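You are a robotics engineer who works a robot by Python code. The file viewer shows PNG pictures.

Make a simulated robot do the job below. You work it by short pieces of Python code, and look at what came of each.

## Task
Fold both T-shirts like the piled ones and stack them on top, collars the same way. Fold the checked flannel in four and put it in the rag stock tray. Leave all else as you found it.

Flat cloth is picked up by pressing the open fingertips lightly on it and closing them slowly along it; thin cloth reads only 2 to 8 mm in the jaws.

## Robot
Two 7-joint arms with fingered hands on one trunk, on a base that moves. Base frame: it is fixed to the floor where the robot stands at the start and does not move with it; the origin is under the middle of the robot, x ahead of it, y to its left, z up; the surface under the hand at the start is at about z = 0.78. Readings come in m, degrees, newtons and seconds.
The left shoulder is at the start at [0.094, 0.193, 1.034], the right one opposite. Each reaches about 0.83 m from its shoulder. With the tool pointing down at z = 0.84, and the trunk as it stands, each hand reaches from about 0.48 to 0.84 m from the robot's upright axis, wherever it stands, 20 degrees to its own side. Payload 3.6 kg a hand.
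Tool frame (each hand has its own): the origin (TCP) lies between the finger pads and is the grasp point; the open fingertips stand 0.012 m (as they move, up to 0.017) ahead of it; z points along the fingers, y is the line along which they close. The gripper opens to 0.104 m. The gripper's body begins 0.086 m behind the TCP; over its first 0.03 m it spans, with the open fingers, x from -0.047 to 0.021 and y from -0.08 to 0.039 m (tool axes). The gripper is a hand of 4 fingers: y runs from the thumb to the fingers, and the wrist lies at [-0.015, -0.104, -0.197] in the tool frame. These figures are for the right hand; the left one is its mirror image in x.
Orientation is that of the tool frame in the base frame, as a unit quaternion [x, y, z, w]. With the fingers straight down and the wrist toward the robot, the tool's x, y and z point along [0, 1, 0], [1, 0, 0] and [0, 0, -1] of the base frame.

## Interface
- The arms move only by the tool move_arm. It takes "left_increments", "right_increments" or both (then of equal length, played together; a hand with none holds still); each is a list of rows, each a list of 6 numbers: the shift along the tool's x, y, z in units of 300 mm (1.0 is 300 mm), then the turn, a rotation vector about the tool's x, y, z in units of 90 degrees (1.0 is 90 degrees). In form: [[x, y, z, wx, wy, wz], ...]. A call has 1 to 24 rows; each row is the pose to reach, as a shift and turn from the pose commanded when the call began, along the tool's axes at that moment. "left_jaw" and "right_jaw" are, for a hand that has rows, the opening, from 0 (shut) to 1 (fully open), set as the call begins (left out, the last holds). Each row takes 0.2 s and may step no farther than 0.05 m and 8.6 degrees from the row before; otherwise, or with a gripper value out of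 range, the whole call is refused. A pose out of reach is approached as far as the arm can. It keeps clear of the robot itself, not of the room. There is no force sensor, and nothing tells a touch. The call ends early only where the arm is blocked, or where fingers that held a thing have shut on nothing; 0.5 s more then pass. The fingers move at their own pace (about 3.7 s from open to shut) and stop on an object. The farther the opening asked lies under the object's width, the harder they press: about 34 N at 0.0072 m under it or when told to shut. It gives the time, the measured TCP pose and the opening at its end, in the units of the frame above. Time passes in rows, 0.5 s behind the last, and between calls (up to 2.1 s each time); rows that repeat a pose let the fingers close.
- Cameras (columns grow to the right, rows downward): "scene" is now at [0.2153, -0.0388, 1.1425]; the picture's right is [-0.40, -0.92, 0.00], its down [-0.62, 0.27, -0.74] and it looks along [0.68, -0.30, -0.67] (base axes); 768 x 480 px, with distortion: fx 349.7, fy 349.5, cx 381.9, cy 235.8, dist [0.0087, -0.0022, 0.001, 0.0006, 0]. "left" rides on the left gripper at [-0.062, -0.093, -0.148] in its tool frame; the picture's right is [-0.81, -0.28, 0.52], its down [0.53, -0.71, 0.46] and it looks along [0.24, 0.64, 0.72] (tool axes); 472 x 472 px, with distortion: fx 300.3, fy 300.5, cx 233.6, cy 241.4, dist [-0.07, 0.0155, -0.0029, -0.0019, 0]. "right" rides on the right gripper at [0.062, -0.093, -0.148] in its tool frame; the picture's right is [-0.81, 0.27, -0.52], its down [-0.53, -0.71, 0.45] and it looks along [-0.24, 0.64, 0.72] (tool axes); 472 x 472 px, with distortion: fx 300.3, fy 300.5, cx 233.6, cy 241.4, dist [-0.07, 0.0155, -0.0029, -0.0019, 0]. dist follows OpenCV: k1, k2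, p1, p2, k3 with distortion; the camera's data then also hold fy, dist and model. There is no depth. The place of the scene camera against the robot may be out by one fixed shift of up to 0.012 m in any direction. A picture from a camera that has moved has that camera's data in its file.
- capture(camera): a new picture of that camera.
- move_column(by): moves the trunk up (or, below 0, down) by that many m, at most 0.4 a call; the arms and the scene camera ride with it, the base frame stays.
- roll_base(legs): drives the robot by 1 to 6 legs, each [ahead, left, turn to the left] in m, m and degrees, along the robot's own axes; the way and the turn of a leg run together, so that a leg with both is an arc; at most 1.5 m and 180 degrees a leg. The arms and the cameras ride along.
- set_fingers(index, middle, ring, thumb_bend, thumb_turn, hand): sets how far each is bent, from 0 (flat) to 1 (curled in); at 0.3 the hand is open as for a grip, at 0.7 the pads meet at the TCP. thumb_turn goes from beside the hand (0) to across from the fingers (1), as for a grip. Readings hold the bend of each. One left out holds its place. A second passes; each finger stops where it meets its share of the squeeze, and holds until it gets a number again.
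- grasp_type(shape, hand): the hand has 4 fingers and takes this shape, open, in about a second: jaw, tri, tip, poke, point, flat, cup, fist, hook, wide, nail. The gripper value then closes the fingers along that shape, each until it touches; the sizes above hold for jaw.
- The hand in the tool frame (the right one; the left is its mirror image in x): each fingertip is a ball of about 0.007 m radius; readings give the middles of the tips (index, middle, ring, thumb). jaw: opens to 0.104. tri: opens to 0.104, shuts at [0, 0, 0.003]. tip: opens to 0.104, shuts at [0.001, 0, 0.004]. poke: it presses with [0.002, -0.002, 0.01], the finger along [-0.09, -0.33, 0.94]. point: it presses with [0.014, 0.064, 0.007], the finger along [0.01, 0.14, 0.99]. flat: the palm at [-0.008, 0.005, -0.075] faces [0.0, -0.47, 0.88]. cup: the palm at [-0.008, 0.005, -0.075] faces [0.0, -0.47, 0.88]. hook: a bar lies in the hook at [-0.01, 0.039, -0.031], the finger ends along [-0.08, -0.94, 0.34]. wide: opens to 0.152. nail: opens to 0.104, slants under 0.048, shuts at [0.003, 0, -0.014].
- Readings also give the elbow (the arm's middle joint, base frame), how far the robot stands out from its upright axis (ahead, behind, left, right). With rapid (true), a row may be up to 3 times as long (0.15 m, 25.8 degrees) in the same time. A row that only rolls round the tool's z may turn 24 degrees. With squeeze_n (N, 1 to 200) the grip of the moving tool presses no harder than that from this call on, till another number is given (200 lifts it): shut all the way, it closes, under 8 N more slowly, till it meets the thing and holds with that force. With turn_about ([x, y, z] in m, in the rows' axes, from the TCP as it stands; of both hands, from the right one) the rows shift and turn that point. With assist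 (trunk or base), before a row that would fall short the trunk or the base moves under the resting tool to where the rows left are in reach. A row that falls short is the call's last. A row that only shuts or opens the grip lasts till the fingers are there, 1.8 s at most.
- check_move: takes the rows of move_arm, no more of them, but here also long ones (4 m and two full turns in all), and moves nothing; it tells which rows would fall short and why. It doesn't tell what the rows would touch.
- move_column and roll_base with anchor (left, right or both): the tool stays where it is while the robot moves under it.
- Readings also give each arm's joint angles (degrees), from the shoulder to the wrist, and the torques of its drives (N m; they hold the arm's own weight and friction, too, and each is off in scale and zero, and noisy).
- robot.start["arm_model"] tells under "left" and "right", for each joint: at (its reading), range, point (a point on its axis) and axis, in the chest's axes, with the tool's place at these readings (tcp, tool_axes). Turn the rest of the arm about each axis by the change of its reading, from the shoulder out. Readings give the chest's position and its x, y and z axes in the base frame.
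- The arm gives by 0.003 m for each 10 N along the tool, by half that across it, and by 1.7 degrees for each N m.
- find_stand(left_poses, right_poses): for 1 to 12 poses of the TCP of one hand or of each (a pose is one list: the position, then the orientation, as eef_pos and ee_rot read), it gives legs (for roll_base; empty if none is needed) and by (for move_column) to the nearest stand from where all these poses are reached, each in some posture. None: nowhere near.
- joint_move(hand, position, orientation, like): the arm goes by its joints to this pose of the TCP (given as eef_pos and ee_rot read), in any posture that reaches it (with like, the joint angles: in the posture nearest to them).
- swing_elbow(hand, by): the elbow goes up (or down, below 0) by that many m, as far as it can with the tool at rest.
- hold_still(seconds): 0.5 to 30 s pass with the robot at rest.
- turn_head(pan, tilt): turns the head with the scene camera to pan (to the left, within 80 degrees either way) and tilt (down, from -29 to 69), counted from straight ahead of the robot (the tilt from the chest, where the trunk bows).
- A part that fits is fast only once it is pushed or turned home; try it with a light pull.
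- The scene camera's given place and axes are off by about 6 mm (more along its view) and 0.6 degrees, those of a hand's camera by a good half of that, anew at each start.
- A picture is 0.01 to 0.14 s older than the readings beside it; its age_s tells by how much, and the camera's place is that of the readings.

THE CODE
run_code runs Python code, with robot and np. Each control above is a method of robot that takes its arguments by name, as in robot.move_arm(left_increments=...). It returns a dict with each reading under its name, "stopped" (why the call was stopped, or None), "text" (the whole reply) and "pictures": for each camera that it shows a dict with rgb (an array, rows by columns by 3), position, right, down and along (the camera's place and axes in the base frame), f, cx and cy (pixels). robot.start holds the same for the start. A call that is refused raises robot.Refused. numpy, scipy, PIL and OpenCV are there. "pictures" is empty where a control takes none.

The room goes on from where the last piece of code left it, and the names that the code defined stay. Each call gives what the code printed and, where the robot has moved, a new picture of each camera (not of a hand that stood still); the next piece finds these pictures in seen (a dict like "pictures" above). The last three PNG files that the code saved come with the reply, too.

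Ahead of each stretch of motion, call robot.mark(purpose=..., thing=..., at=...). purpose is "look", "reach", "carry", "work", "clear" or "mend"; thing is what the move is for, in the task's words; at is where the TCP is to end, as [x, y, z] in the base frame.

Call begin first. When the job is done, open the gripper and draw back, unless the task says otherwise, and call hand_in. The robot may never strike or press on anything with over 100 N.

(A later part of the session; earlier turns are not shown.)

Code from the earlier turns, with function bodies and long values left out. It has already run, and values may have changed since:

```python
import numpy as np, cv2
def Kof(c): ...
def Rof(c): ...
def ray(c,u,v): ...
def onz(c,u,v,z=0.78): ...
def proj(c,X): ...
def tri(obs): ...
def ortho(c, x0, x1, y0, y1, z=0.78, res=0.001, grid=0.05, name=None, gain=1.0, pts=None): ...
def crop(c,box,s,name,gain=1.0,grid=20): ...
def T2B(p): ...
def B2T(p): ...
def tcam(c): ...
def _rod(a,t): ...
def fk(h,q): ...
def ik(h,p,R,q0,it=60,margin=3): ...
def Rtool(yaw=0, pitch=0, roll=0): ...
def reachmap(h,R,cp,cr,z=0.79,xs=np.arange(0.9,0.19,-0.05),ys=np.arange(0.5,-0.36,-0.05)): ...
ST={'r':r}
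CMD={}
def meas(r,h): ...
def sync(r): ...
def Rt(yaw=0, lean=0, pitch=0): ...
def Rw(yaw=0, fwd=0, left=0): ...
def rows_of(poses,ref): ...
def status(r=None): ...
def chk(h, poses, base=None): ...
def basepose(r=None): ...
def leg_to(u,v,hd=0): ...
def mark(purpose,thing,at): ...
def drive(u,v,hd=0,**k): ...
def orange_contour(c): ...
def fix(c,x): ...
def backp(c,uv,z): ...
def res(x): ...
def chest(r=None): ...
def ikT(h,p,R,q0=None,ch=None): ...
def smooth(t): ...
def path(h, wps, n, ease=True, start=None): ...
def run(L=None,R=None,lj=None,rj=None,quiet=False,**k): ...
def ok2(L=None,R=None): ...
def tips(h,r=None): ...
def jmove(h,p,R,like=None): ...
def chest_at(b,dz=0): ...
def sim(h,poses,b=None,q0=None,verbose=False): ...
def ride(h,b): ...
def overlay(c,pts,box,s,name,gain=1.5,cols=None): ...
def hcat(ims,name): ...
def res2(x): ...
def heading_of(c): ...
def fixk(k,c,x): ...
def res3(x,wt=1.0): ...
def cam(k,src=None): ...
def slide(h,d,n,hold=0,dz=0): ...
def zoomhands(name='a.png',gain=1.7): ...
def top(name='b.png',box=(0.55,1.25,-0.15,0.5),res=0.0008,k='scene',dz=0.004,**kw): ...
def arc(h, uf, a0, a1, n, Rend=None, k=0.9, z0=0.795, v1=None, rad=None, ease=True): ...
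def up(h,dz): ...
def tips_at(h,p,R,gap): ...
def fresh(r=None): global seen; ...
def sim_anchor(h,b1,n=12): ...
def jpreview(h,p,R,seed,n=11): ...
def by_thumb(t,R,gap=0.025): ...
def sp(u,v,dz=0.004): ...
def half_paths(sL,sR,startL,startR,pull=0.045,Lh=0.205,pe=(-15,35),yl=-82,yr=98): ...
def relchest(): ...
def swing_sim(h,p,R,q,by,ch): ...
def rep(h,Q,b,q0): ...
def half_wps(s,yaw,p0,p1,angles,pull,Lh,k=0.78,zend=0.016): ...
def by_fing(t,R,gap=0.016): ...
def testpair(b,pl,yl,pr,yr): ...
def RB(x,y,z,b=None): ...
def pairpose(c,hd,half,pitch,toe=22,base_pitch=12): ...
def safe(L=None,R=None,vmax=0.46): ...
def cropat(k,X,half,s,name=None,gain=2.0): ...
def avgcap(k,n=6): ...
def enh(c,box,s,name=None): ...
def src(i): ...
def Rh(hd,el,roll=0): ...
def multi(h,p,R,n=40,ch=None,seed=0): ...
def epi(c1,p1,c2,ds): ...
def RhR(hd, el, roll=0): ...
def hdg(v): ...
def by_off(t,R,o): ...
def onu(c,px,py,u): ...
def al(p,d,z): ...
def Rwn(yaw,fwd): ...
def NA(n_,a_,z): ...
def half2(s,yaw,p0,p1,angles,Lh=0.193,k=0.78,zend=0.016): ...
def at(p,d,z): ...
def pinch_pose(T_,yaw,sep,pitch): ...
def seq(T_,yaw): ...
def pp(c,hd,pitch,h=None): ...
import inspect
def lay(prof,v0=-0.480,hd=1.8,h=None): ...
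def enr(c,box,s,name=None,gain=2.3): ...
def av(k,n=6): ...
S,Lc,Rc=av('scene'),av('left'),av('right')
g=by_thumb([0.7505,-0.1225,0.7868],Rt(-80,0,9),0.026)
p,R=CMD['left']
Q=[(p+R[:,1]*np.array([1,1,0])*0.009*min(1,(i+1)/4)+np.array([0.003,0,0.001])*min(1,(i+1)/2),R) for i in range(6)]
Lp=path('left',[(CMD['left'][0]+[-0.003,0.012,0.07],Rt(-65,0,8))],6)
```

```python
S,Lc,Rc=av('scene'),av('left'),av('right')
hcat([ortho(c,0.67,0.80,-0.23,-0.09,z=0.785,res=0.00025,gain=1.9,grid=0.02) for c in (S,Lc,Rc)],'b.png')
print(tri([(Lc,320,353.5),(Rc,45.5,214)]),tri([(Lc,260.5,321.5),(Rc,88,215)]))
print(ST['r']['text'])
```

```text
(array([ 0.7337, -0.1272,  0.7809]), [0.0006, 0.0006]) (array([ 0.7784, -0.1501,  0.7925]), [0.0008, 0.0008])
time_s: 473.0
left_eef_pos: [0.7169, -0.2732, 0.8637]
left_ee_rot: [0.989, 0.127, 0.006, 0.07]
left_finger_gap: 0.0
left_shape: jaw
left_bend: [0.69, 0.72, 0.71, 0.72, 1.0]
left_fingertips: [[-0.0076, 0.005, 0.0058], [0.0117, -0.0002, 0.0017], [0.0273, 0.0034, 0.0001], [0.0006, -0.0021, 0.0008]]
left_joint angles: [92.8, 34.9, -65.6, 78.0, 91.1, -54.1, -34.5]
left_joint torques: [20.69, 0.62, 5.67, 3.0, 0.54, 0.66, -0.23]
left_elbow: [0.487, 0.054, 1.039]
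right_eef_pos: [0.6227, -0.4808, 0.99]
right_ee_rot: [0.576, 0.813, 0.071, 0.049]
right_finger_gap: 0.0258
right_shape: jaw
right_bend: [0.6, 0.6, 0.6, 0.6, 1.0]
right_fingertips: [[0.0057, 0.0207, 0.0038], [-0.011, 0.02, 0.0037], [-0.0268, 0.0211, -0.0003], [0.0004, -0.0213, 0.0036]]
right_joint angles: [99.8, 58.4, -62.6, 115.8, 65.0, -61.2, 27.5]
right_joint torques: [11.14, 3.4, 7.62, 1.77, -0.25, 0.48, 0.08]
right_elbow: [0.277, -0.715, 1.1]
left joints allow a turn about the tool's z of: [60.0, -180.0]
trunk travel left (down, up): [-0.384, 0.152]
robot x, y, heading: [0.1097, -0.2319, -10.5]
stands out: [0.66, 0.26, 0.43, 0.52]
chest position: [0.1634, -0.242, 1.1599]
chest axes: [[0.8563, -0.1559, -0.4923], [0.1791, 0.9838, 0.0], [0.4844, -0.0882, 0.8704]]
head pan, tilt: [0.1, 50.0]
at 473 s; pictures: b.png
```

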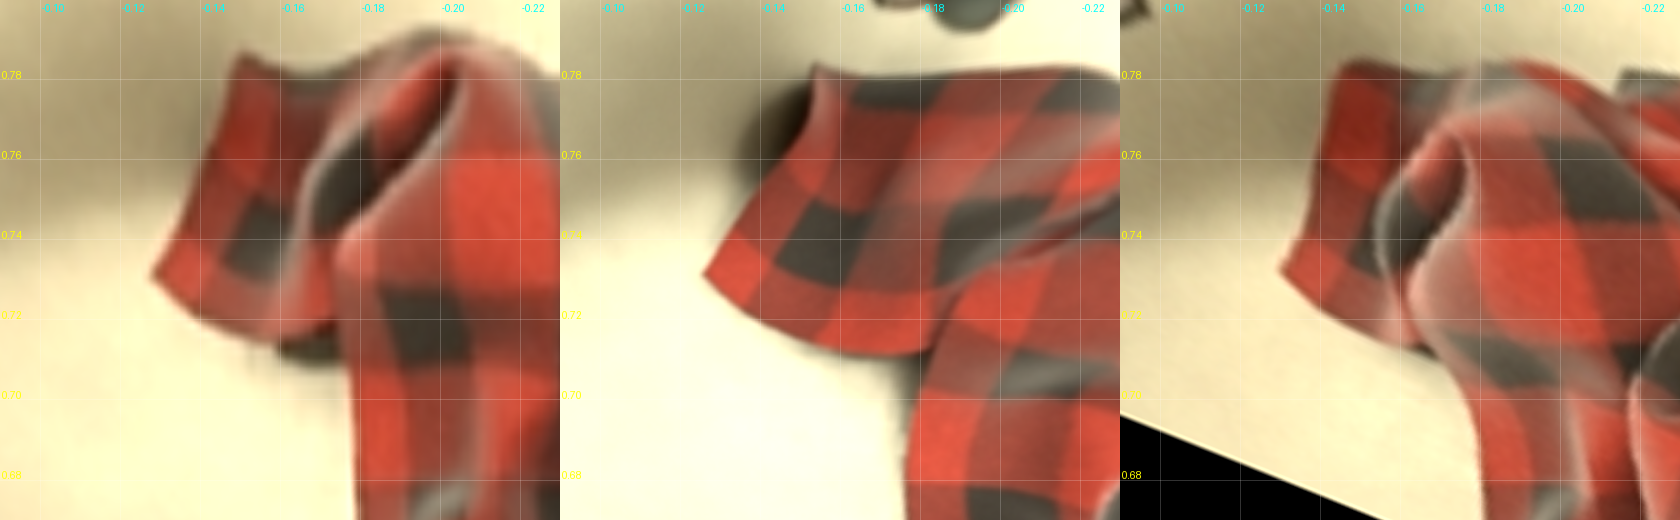

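```python
g=by_thumb([0.7245,-0.1425,0.7872],Rt(-15,0,0),0.045)
print(tips_at('left',*g,0.045).round(4))
Lp=path('left',[(g[0]+[0,0.002,0.04],g[1]),g],11)
mark('mend','checked flannel, pinch the corner again',g[0])
if safe(Lp):
    run(Lp,lj=0.43); print(tips('left'))
    fresh(); i1=enr(cam('left'),(180,200,380,400),4,gain=2.0)
    run(slide('left',0.003,6,3),lj=0); print(tips('left'),ST['r']['left_fingertips'])
    fresh(); hcat([i1,enr(cam('left'),(180,200,380,400),4,gain=2.0)],'a.png'); enr(cam('right'),(10,160,150,290),6,'b.png',gain=2.0)
```

```text
[[ 0.7799 -0.1636  0.7862]
 [ 0.7843 -0.1471  0.7862]
 [ 0.7885 -0.1317  0.7902]
 [ 0.7245 -0.1425  0.7872]]
t 475.7 stopped None base [ 0.1501 -0.208 ] 0.0 chest z 1.1603
left [ 0.7531 -0.1499  0.7926] err [0.0001 0.0003 0.0024] ang 0.2 gap 0.0447 elbow [0.47 0.11 1.01] q [88.6, 29.3, -74.5, 88.0, 37.0, -61.0, 47.5]
right [ 0.6996 -0.3591  0.9904] err [-0.0004  0.0009  0.0004] ang 0.2 gap 0.0258 elbow [ 0.4  -0.65  1.1 ] q [99.8, 58.4, -62.6, 115.8, 64.9, -61.1, 27.6]
[[ 0.7801 -0.1626  0.7888]
 [ 0.7837 -0.1451  0.7892]
 [ 0.7893 -0.1307  0.7913]
 [ 0.7238 -0.1415  0.7888]]
t 480.1 stopped None base [ 0.1501 -0.208 ] 0.0 chest z 1.1602
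left [ 0.7556 -0.1509  0.7932] err [-0.0003 -0.      0.003 ] ang 0.1 gap 0.0 elbow [0.47 0.11 1.01] q [88.8, 28.8, -74.4, 87.2, 37.4, -60.9, 47.1]
right [ 0.6995 -0.3591  0.9903] err [-0.0005  0.0009  0.0003] ang 0.2 gap 0.0258 elbow [ 0.4  -0.65  1.1 ] q [99.8, 58.4, -62.6, 115.8, 64.9, -61.1, 27.6]
[[ 0.7583 -0.1586  0.7894]
 [ 0.7566 -0.1395  0.79  ]
 [ 0.7621 -0.1236  0.7938]
 [ 0.7507 -0.1501  0.7912]] [[-0.0067, 0.0046, 0.0038], [0.0113, -0.0019, 0.0032], [0.0281, -0.0007, -0.0006], [-0.0004, -0.0049, 0.002]]
at 480 s; pictures: scene, left, a.png, b.png
```

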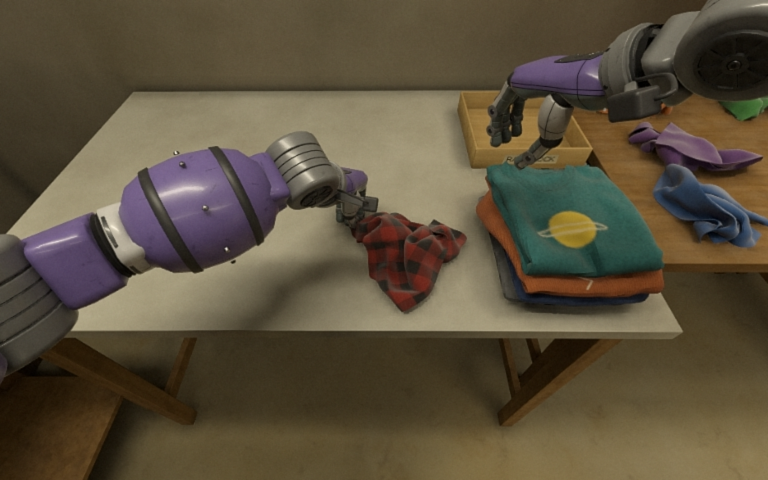

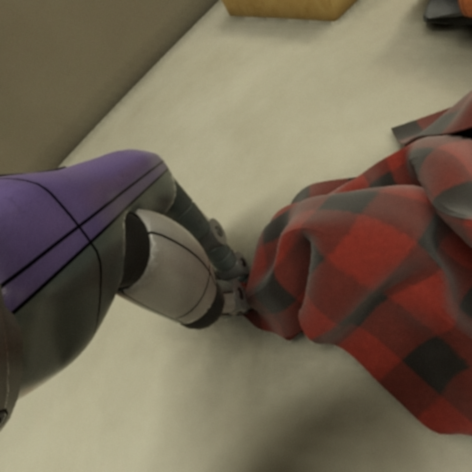

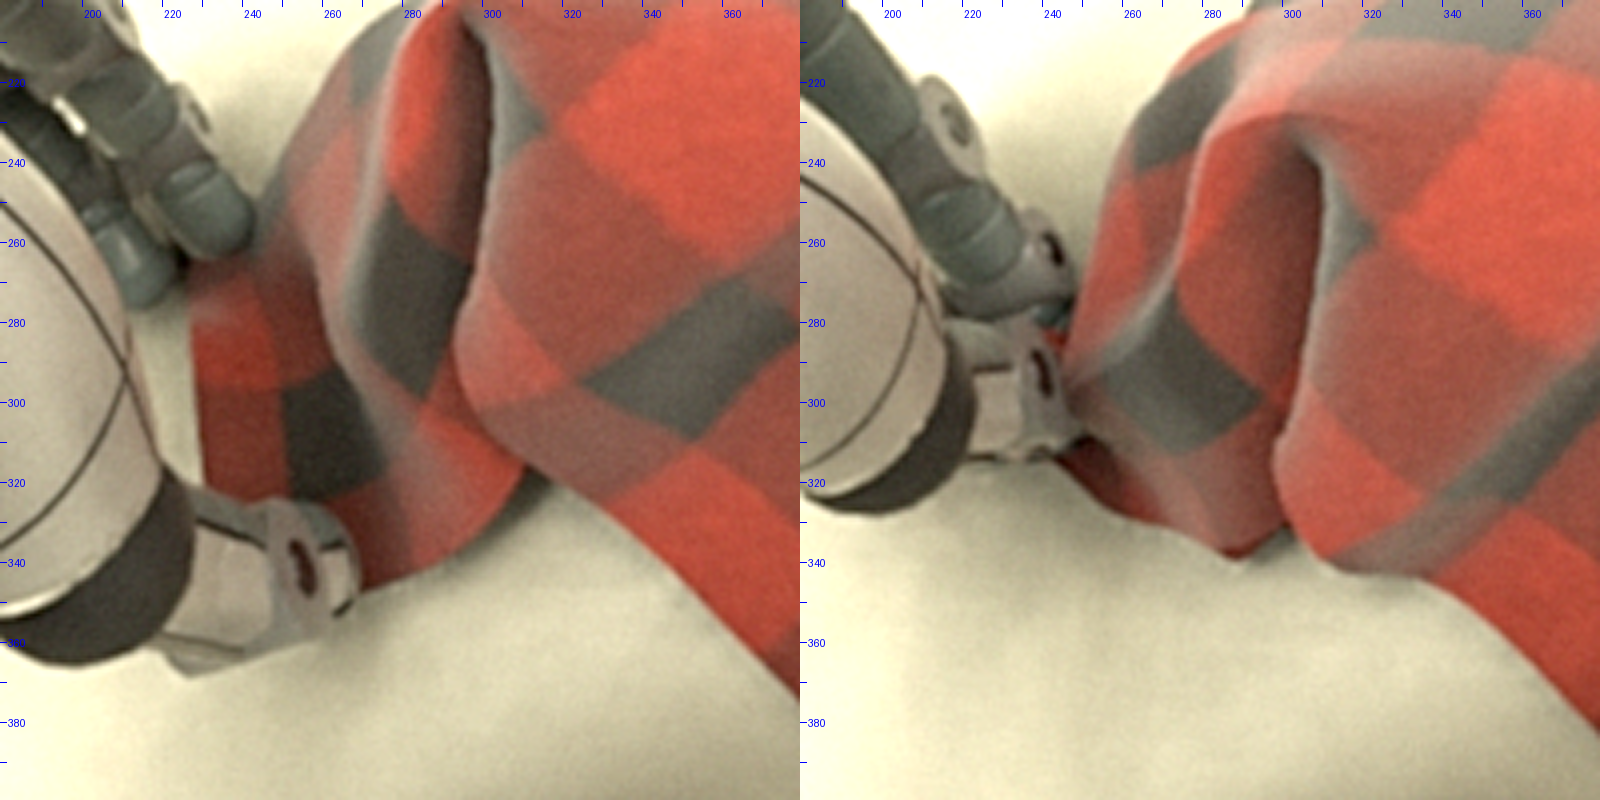

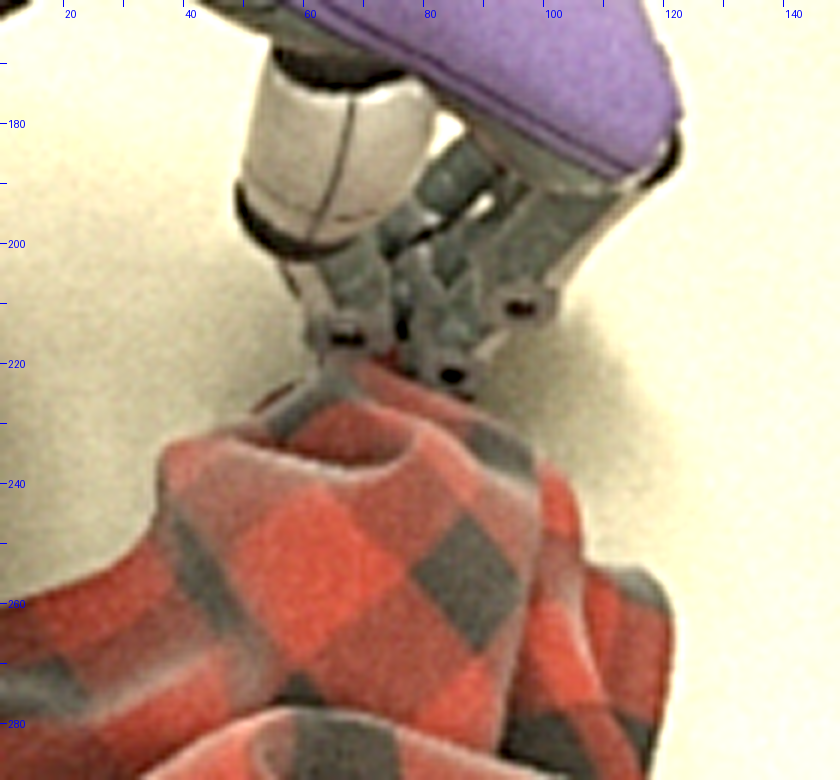

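```python
Lp=path('left',[(CMD['left'][0]+[0.0,-0.005,0.10],Rt(-18,0,6))],8)
mark('work','checked flannel, spread it',Lp[-1][0])
run(Lp)
fresh(); enr(cam('left'),(180,200,420,440),4,'a.png',gain=2.0); enr(cam('right'),(0,90,200,340),4,'b.png',gain=2.0)
```

```text
t 482.1 stopped None base [ 0.1501 -0.208 ] 0.0 chest z 1.161
left [ 0.7557 -0.1552  0.8905] err [-0.0002  0.0007  0.0003] ang 0.2 gap 0.0 elbow [0.48 0.13 1.04] q [94.7, 33.1, -70.3, 98.5, 40.5, -66.7, 46.4]
right [ 0.7    -0.3591  0.99  ] err [-0.      0.0009  0.    ] ang 0.2 gap 0.0258 elbow [ 0.4  -0.65  1.1 ] q [99.7, 58.4, -62.7, 115.8, 64.9, -61.0, 27.6]
at 482 s; pictures: scene, left, a.png, b.png
```

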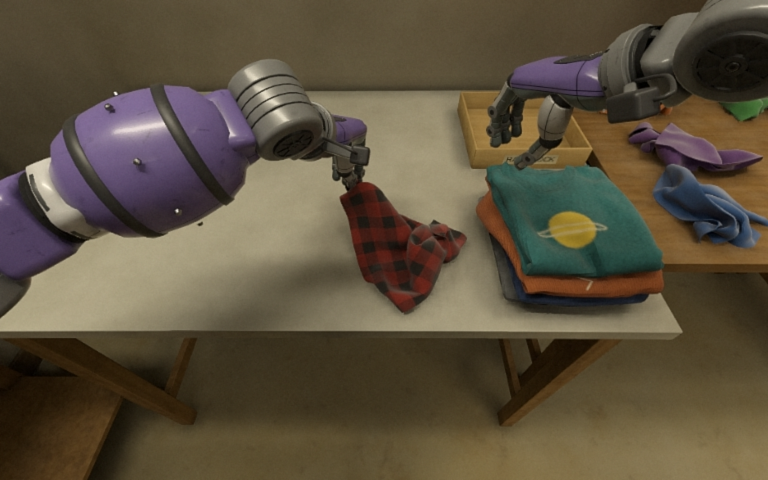

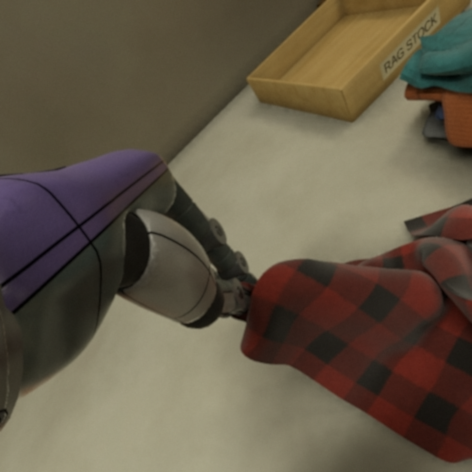

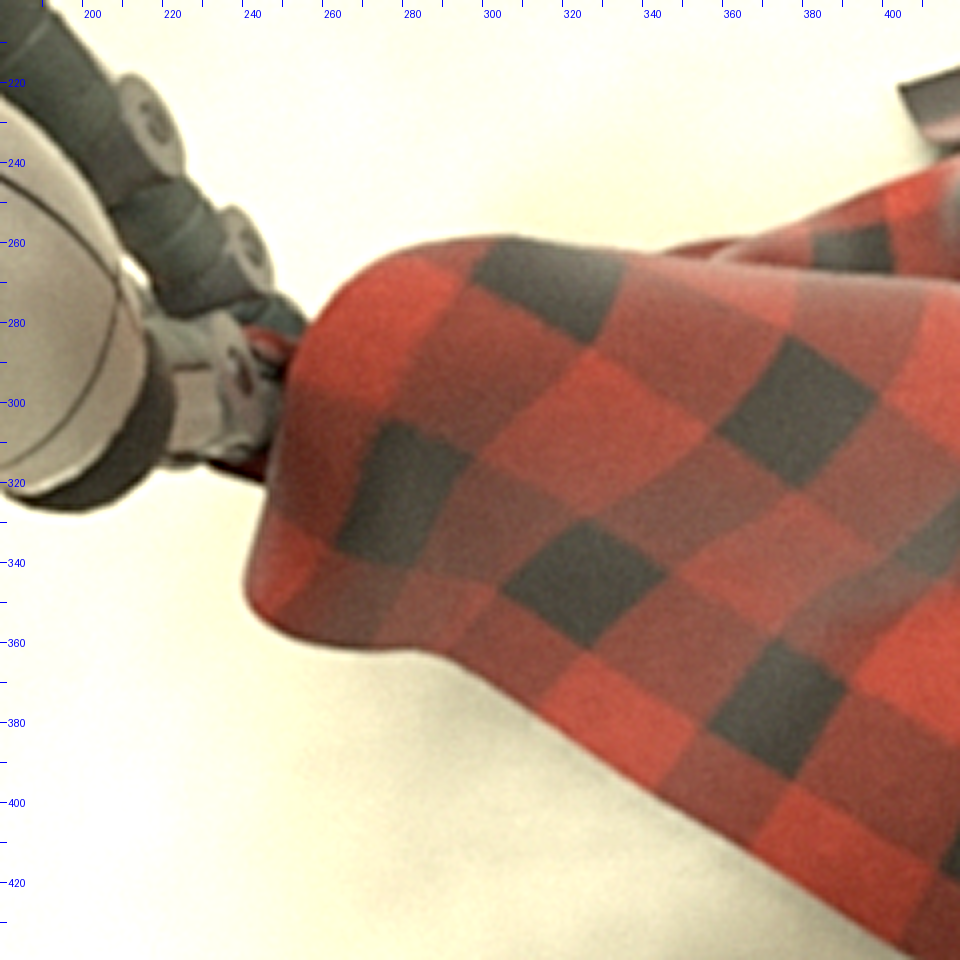

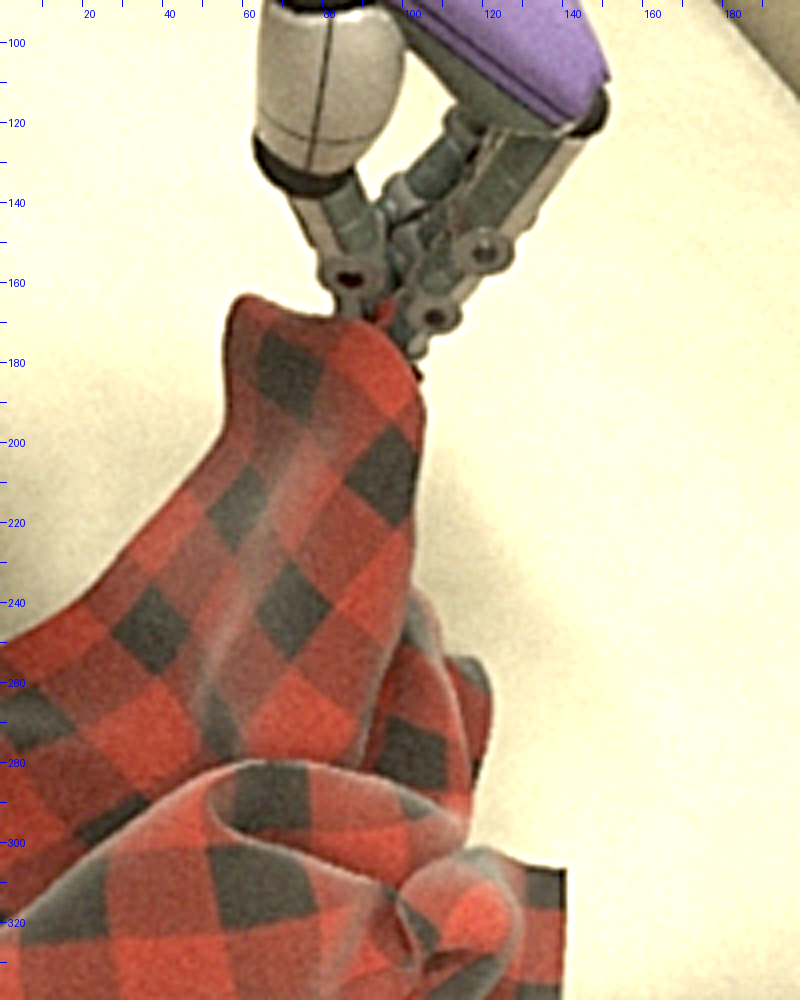

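```python
Lp=path('left',[(np.array([0.745,-0.175,1.03]),Rt(-20,0,14)),(np.array([0.76,-0.16,1.21]),Rt(-22,0,28))],15)
rep('left',Lp,None,None)
mark('work','checked flannel, spread it',Lp[-1][0])
if safe(Lp): run(Lp)
fresh(); enr(cam('scene'),(280,0,480,300),4,'a.png',gain=2.0)
```

```text
l err 0.000 elbow maxv [0.49 0.14 1.15] minz [0.48 0.13 1.05] q4 99..108 q6 -77..-67 q2 33..33 end [119.  33. -54. 103.  53. -76.  41.]
t 485.7 stopped None base [ 0.1501 -0.208 ] 0.0 chest z 1.161
left [ 0.7597 -0.1592  1.2104] err [-0.0003  0.0008  0.0004] ang 0.4 gap 0.0 elbow [0.49 0.14 1.17] q [119.4, 33.4, -54.3, 102.9, 53.0, -76.4, 40.7]
right [ 0.6999 -0.3591  0.9901] err [-0.0001  0.0009  0.0001] ang 0.2 gap 0.0258 elbow [ 0.4  -0.65  1.1 ] q [99.7, 58.4, -62.7, 115.8, 64.8, -61.0, 27.6]
at 486 s; pictures: scene, left, a.png
```

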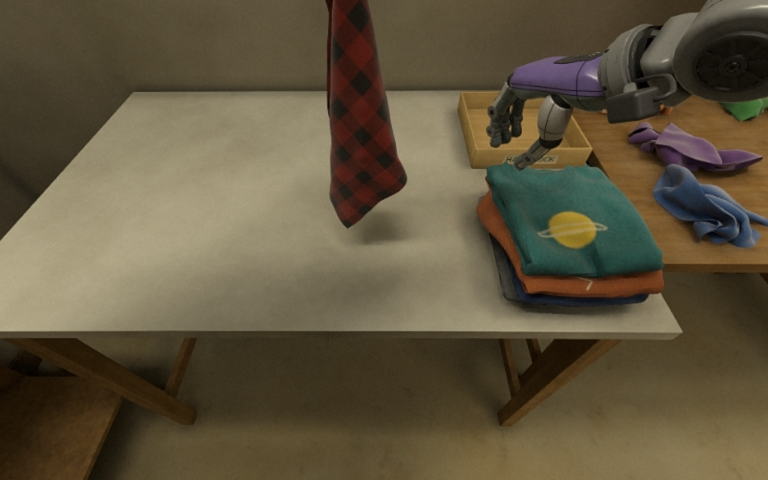

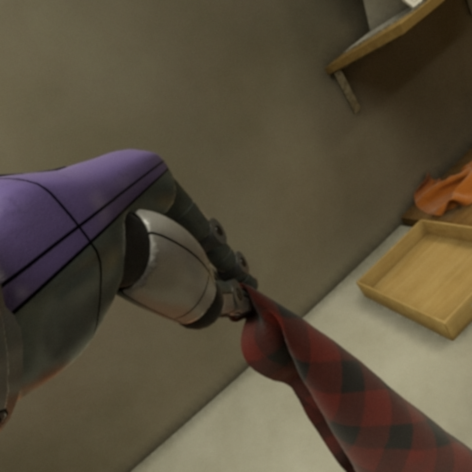

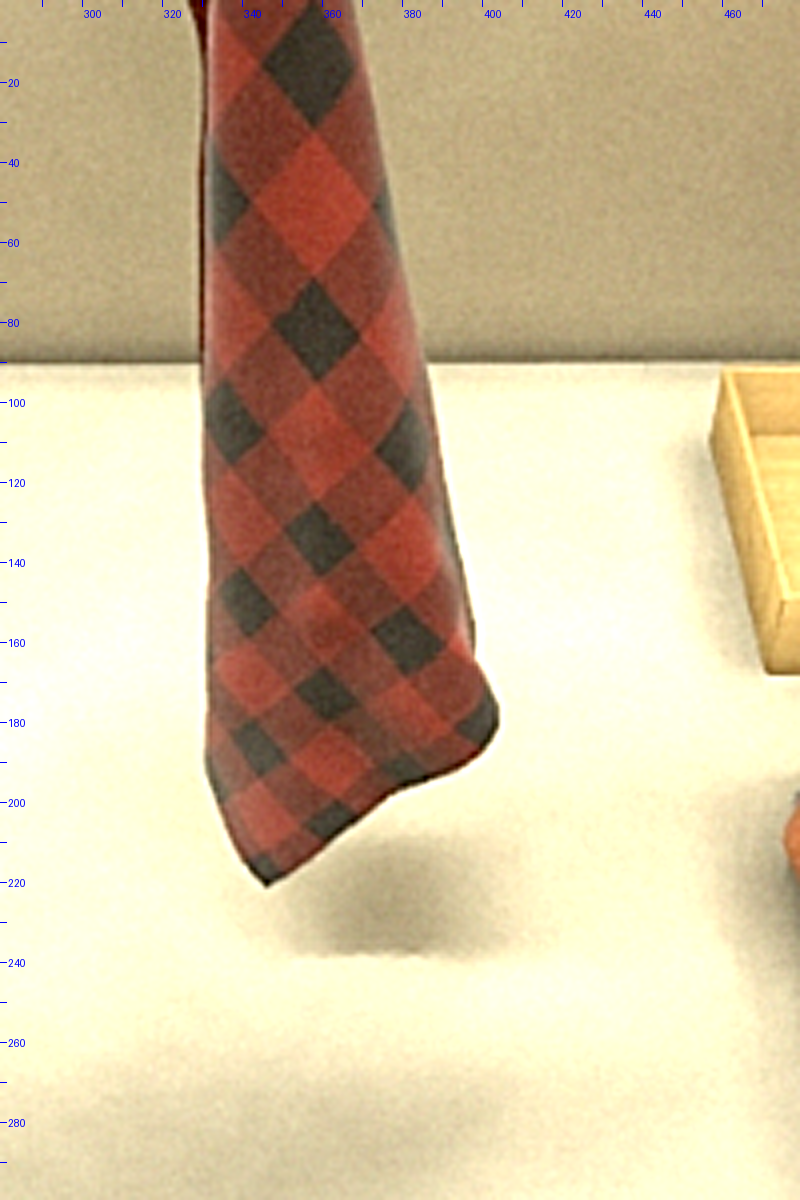

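```python
S,Lc,Rc=av('scene'),av('left'),av('right')
enr(Rc,(0,0,300,300),3,'a.png',gain=2.0)
enr(Lc,(200,240,472,472),3,'b.png',gain=2.2)
print(onu(S,346,221,0.74),proj(Rc,[[0.75,-0.16,z] for z in (0.82,0.9,1.0,1.1)]))
```

```text
[ 0.74   -0.1394  0.8142] [[ 77.2069 211.6011]
 [ 95.2196 163.5398]
 [128.404   78.6505]
 [182.1368 -52.4185]]
at 489 s; pictures: a.png, b.png
```

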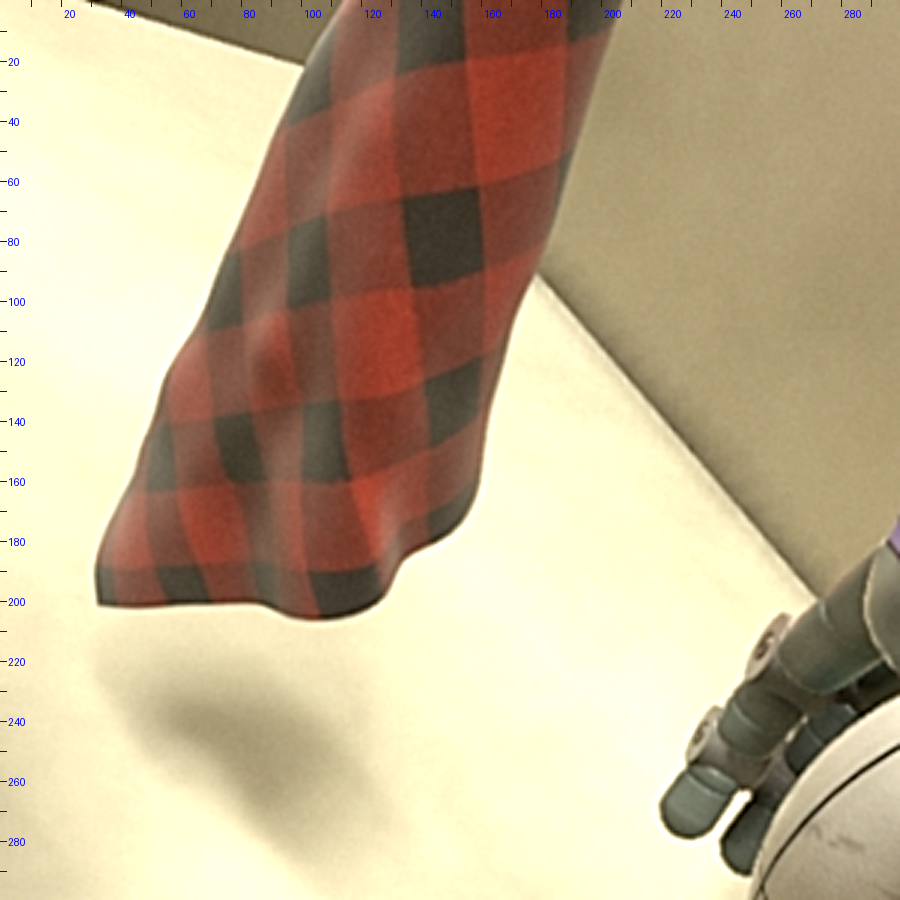

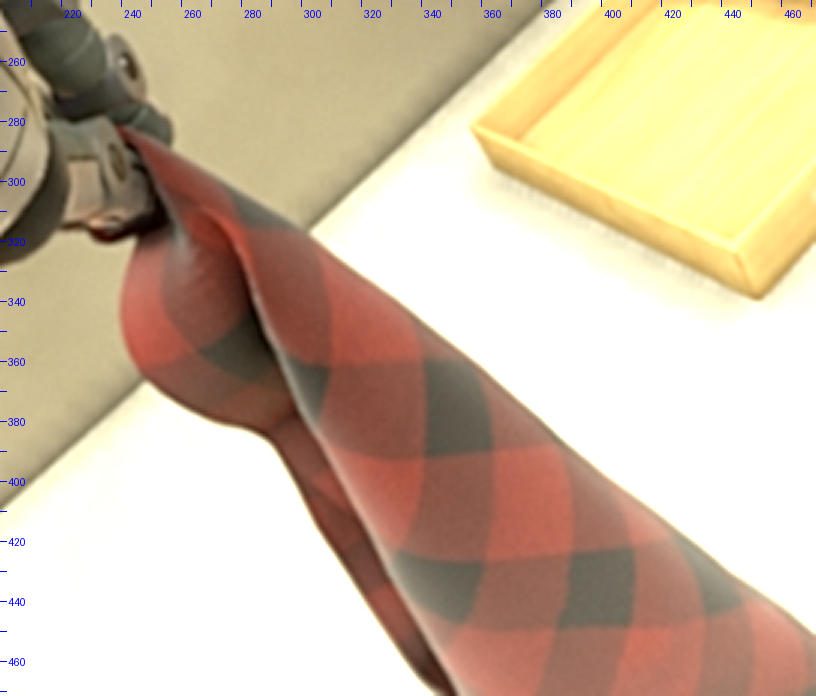

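```python
for yaw,pit in ((-90,28),(-110,28),(-125,25),(-110,40),(30,20),(50,15)):
    Lp=path('left',[(np.array([0.72,-0.10,1.21]),Rt(yaw,0,pit))],16); print(yaw,pit,end=' '); rep('left',Lp,None,None)
for p,yaw,pit in (([0.80,-0.30,0.98],90,20),([0.80,-0.30,0.98],105,20),([0.80,-0.28,0.97],100,35)):
    Rp=path('right',[(np.array(p),Rt(yaw,0,pit))],16); rep('right',Rp,None,None)
print([j['range'] for j in robot.start['arm_model']['left']['joints']] if 'joints' in robot.start['arm_model']['left'] else robot.start['arm_model']['left'])
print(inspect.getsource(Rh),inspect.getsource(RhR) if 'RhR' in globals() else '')
```

```text
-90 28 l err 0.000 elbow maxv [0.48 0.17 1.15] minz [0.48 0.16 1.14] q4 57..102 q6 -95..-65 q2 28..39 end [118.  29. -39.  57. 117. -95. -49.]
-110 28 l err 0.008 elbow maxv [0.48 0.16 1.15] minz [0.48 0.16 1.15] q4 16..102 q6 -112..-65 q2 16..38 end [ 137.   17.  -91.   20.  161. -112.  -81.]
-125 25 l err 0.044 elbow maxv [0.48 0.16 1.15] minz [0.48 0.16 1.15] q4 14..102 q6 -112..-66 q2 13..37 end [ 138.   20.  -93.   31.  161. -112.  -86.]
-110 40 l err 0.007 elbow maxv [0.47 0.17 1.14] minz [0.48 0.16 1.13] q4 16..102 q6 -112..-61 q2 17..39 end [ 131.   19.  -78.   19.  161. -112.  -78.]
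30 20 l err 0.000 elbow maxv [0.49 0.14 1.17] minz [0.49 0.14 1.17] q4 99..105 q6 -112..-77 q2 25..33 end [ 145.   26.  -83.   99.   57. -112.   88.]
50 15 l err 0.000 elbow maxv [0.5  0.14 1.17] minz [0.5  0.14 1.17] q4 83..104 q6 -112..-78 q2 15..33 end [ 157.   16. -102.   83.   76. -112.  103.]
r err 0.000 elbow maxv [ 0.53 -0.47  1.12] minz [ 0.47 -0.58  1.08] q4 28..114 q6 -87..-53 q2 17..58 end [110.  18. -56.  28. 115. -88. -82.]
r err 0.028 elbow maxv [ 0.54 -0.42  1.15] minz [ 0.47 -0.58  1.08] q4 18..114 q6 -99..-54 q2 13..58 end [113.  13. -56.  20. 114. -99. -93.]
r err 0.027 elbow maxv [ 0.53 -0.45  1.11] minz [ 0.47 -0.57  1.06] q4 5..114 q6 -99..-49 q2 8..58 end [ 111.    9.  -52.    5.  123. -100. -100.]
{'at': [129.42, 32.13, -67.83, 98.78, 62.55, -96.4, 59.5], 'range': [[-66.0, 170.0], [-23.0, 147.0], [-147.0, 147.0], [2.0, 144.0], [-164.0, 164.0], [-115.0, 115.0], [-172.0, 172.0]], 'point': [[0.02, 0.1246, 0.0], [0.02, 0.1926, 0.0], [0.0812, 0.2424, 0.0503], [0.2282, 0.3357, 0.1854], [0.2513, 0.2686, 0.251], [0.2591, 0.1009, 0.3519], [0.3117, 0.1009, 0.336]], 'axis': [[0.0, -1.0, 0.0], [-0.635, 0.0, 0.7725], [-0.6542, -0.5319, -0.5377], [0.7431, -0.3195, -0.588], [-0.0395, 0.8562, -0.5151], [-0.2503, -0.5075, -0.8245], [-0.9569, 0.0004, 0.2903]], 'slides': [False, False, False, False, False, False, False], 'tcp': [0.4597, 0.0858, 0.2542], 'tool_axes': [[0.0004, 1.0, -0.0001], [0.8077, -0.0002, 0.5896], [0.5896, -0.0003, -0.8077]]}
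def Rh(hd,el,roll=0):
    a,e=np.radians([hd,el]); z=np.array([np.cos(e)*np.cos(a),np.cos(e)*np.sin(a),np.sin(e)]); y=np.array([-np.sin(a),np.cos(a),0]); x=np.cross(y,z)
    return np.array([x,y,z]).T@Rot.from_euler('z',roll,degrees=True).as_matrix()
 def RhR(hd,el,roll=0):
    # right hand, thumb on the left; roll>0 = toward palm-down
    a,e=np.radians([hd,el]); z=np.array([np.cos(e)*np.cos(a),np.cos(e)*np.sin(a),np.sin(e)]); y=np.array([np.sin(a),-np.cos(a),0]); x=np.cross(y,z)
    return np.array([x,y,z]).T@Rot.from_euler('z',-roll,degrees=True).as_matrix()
at 489 s; pictures: none, as the robot has not moved
```

```python
Lp=path('left',[(np.array([0.68,-0.10,1.215]),Rt(-97,0,28))],16)
Rp=path('right',[(np.array([0.78,-0.31,0.97]),Rt(88,0,22))],16)
rep('left',Lp,None,None); rep('right',Rp,None,None)
mark('reach','checked flannel, second corner',Rp[-1][0])
if safe(Lp,Rp): run(Lp,Rp,rj=0.43)
S,Lc,Rc=av('scene'),av('left'),av('right')
enr(Rc,(0,0,300,300),3,'a.png',gain=2.0); enr(S,(220,0,420,300),3,'b.png',gain=2.0)
```

```text
l err 0.000 elbow maxv [0.47 0.17 1.15] minz [0.48 0.16 1.14] q4 64..102 q6 -98..-66 q2 30..40 end [116.  31. -37.  64. 122. -98. -47.]
r err 0.000 elbow maxv [ 0.5  -0.52  1.08] minz [ 0.46 -0.59  1.07] q4 47..114 q6 -81..-52 q2 27..58 end [103.  27. -55.  47. 117. -82. -75.]
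t 492.6 stopped None base [ 0.1501 -0.208 ] 0.0 chest z 1.1613
left [ 0.68   -0.0994  1.2155] err [0.     0.0006 0.0005] ang 0.2 gap 0.0 elbow [0.5  0.13 1.15] q [115.1, 30.3, -35.3, 64.2, 120.8, -99.1, -46.6]
right [ 0.78   -0.3086  0.9698] err [ 0.      0.0014 -0.0002] ang 0.2 gap 0.0444 elbow [ 0.5  -0.52  1.08] q [102.2, 26.9, -53.6, 47.2, 116.1, -82.0, -74.4]
at 493 s; pictures: scene, right, left, a.png, b.png
```

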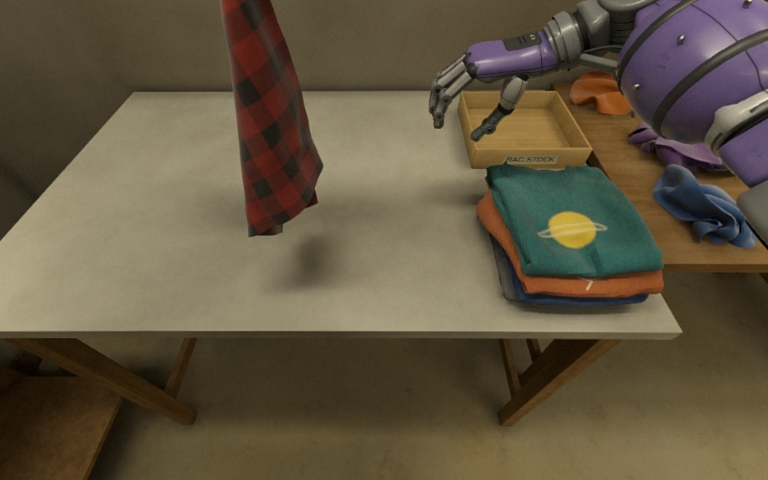

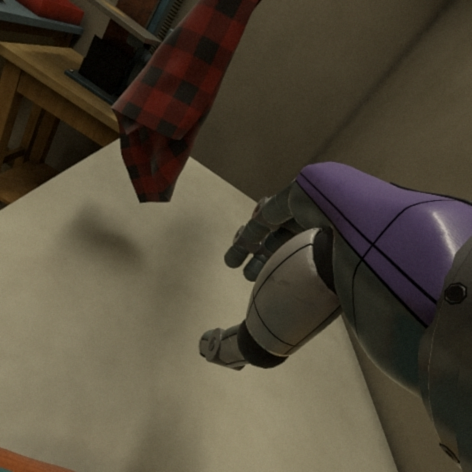

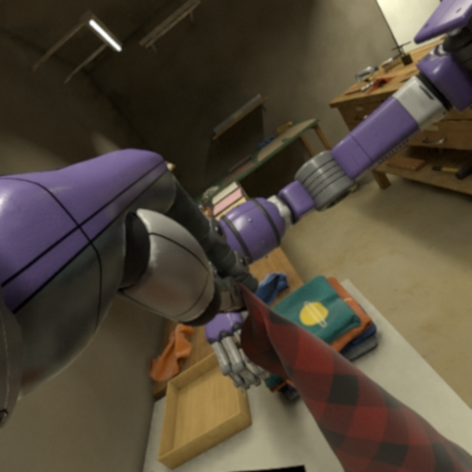

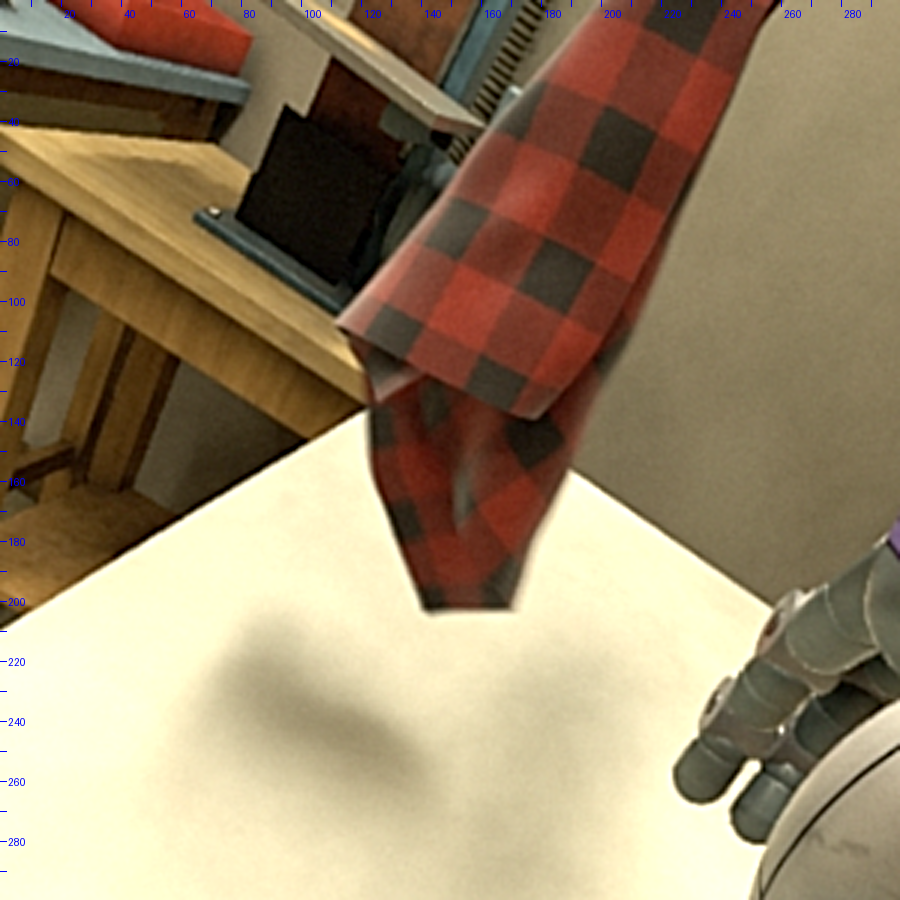

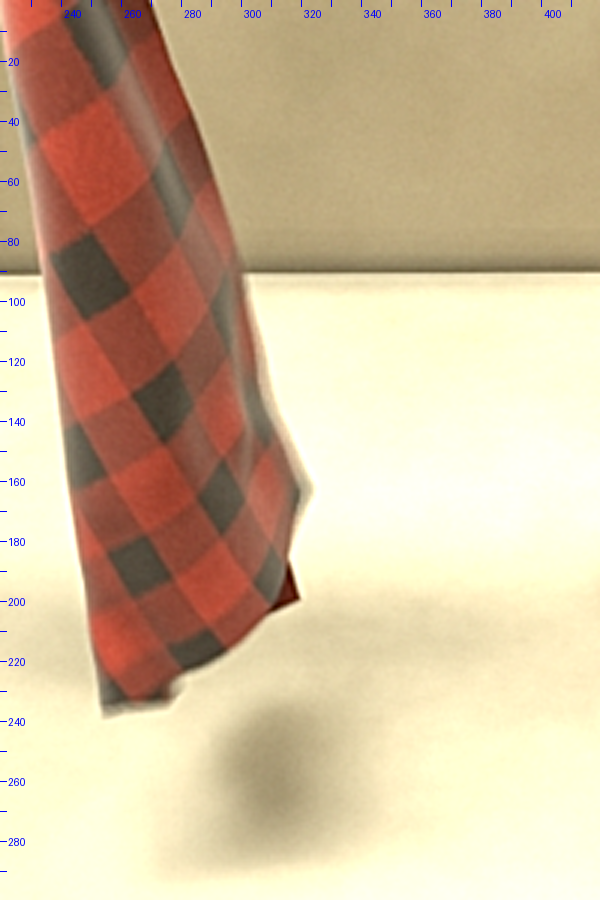

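```python
S,Lc,Rc=av('scene'),av('left'),av('right')
enr(Rc,(90,0,290,220),5,'a.png',gain=2.6); enr(S,(220,60,360,260),5,'b.png',gain=2.2)
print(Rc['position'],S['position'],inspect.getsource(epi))
```

```text
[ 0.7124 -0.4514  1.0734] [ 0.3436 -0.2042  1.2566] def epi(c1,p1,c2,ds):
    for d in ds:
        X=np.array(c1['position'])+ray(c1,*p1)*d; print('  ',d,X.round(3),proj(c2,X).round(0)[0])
at 495 s; pictures: a.png, b.png
```

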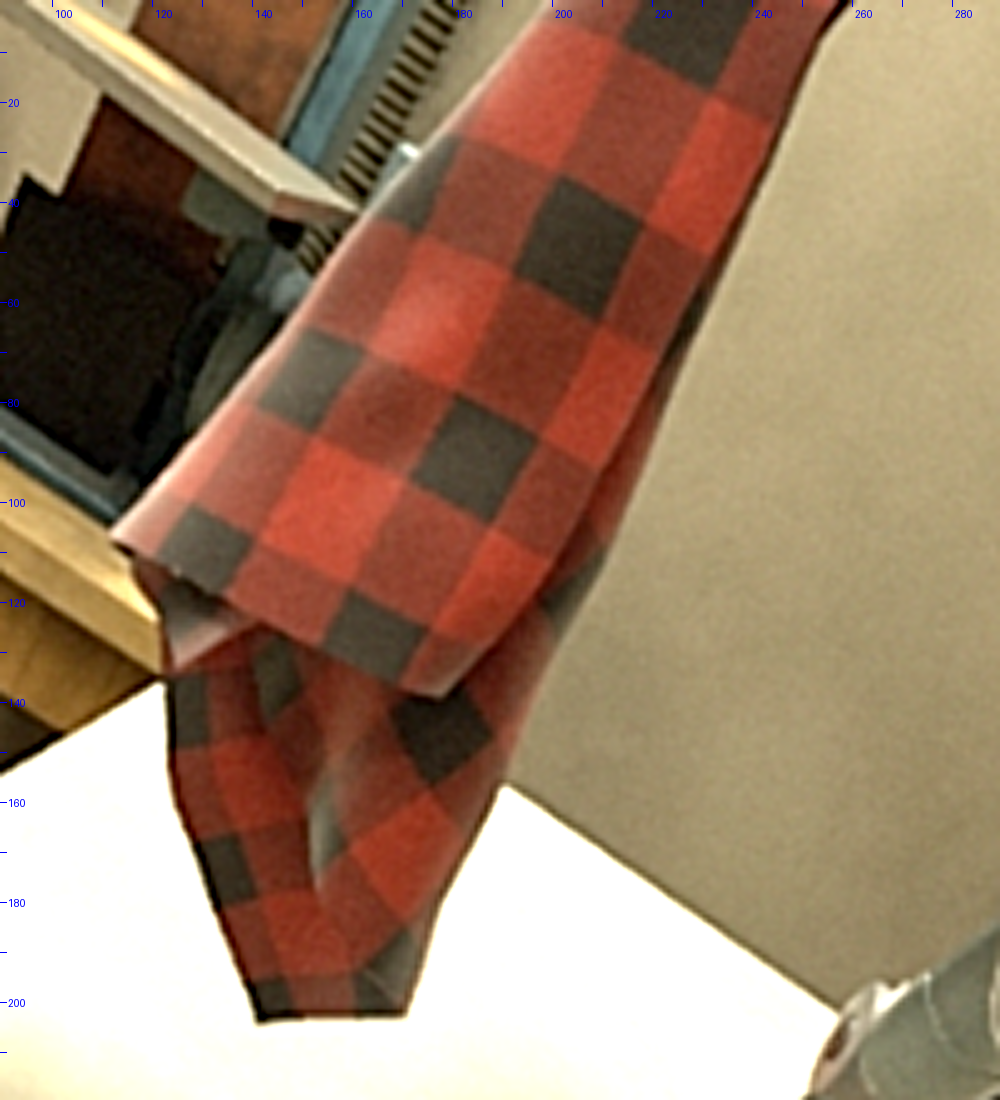

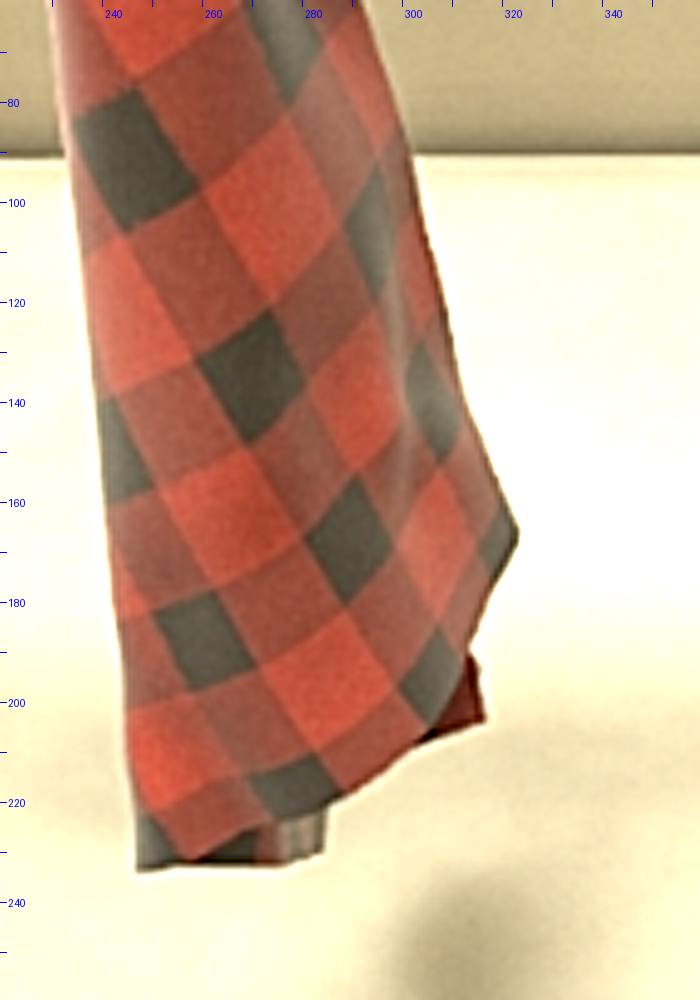

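```python
for n,p_ in dict(D=(178,139),k=(171,138),k2=(154,129),k3=(132,118),fold=(112,107),C=(141,204),Cf=(171,203),pl=(123,134)).items():
    print(n); epi(Rc,p_,S,[0.30,0.33,0.36,0.39,0.42,0.45])
```

```text
D
   0.3 [ 0.699 -0.164  0.99 ] [351. 151.]
   0.33 [ 0.697 -0.135  0.981] [329. 157.]
   0.36 [ 0.696 -0.106  0.973] [307. 164.]
   0.39 [ 0.695 -0.077  0.965] [285. 169.]
   0.42 [ 0.693 -0.049  0.956] [264. 175.]
   0.45 [ 0.692 -0.02   0.948] [244. 181.]
k
   0.3 [ 0.693 -0.165  0.987] [352. 156.]
   0.33 [ 0.691 -0.136  0.978] [329. 163.]
   0.36 [ 0.689 -0.107  0.97 ] [308. 169.]
   0.39 [ 0.687 -0.079  0.961] [286. 175.]
   0.42 [ 0.685 -0.05   0.952] [265. 182.]
   0.45 [ 0.683 -0.021  0.944] [245. 188.]
k2
   0.3 [ 0.676 -0.167  0.985] [353. 166.]
   0.33 [ 0.673 -0.138  0.977] [330. 173.]
   0.36 [ 0.669 -0.11   0.968] [308. 181.]
   0.39 [ 0.665 -0.082  0.959] [286. 188.]
   0.42 [ 0.662 -0.053  0.95 ] [264. 195.]
   0.45 [ 0.658 -0.025  0.941] [243. 203.]
k3
   0.3 [ 0.656 -0.171  0.983] [356. 178.]
   0.33 [ 0.65  -0.143  0.974] [332. 187.]
   0.36 [ 0.645 -0.115  0.965] [309. 196.]
   0.39 [ 0.639 -0.087  0.957] [286. 205.]
   0.42 [ 0.633 -0.059  0.948] [264. 213.]
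   0.45 [ 0.628 -0.031  0.939] [242. 222.]
fold
   0.3 [ 0.638 -0.175  0.983] [359. 189.]
   0.33 [ 0.631 -0.148  0.974] [335. 199.]
   0.36 [ 0.623 -0.12   0.965] [311. 209.]
   0.39 [ 0.616 -0.092  0.956] [288. 219.]
   0.42 [ 0.609 -0.065  0.947] [265. 229.]
   0.45 [ 0.601 -0.037  0.938] [242. 239.]
C
   0.3 [ 0.702 -0.191  0.925] [375. 188.]
   0.33 [ 0.701 -0.165  0.91 ] [356. 197.]
   0.36 [ 0.7   -0.139  0.895] [339. 205.]
   0.39 [ 0.699 -0.113  0.88 ] [322. 212.]
   0.42 [ 0.698 -0.087  0.865] [306. 220.]
   0.45 [ 0.697 -0.061  0.85 ] [291. 227.]
Cf
   0.3 [ 0.725 -0.183  0.939] [369. 169.]
   0.33 [ 0.726 -0.157  0.926] [351. 176.]
   0.36 [ 0.727 -0.13   0.912] [333. 183.]
   0.39 [ 0.729 -0.103  0.899] [316. 189.]
   0.42 [ 0.73  -0.076  0.885] [300. 195.]
   0.45 [ 0.731 -0.049  0.872] [285. 201.]
pl
   0.3 [ 0.656 -0.176  0.968] [361. 188.]
   0.33 [ 0.651 -0.149  0.958] [339. 197.]
   0.36 [ 0.645 -0.121  0.947] [317. 207.]
   0.39 [ 0.64  -0.094  0.936] [295. 216.]
   0.42 [ 0.634 -0.066  0.926] [275. 225.]
   0.45 [ 0.628 -0.039  0.915] [254. 234.]
at 495 s; pictures: none, as the robot has not moved
```

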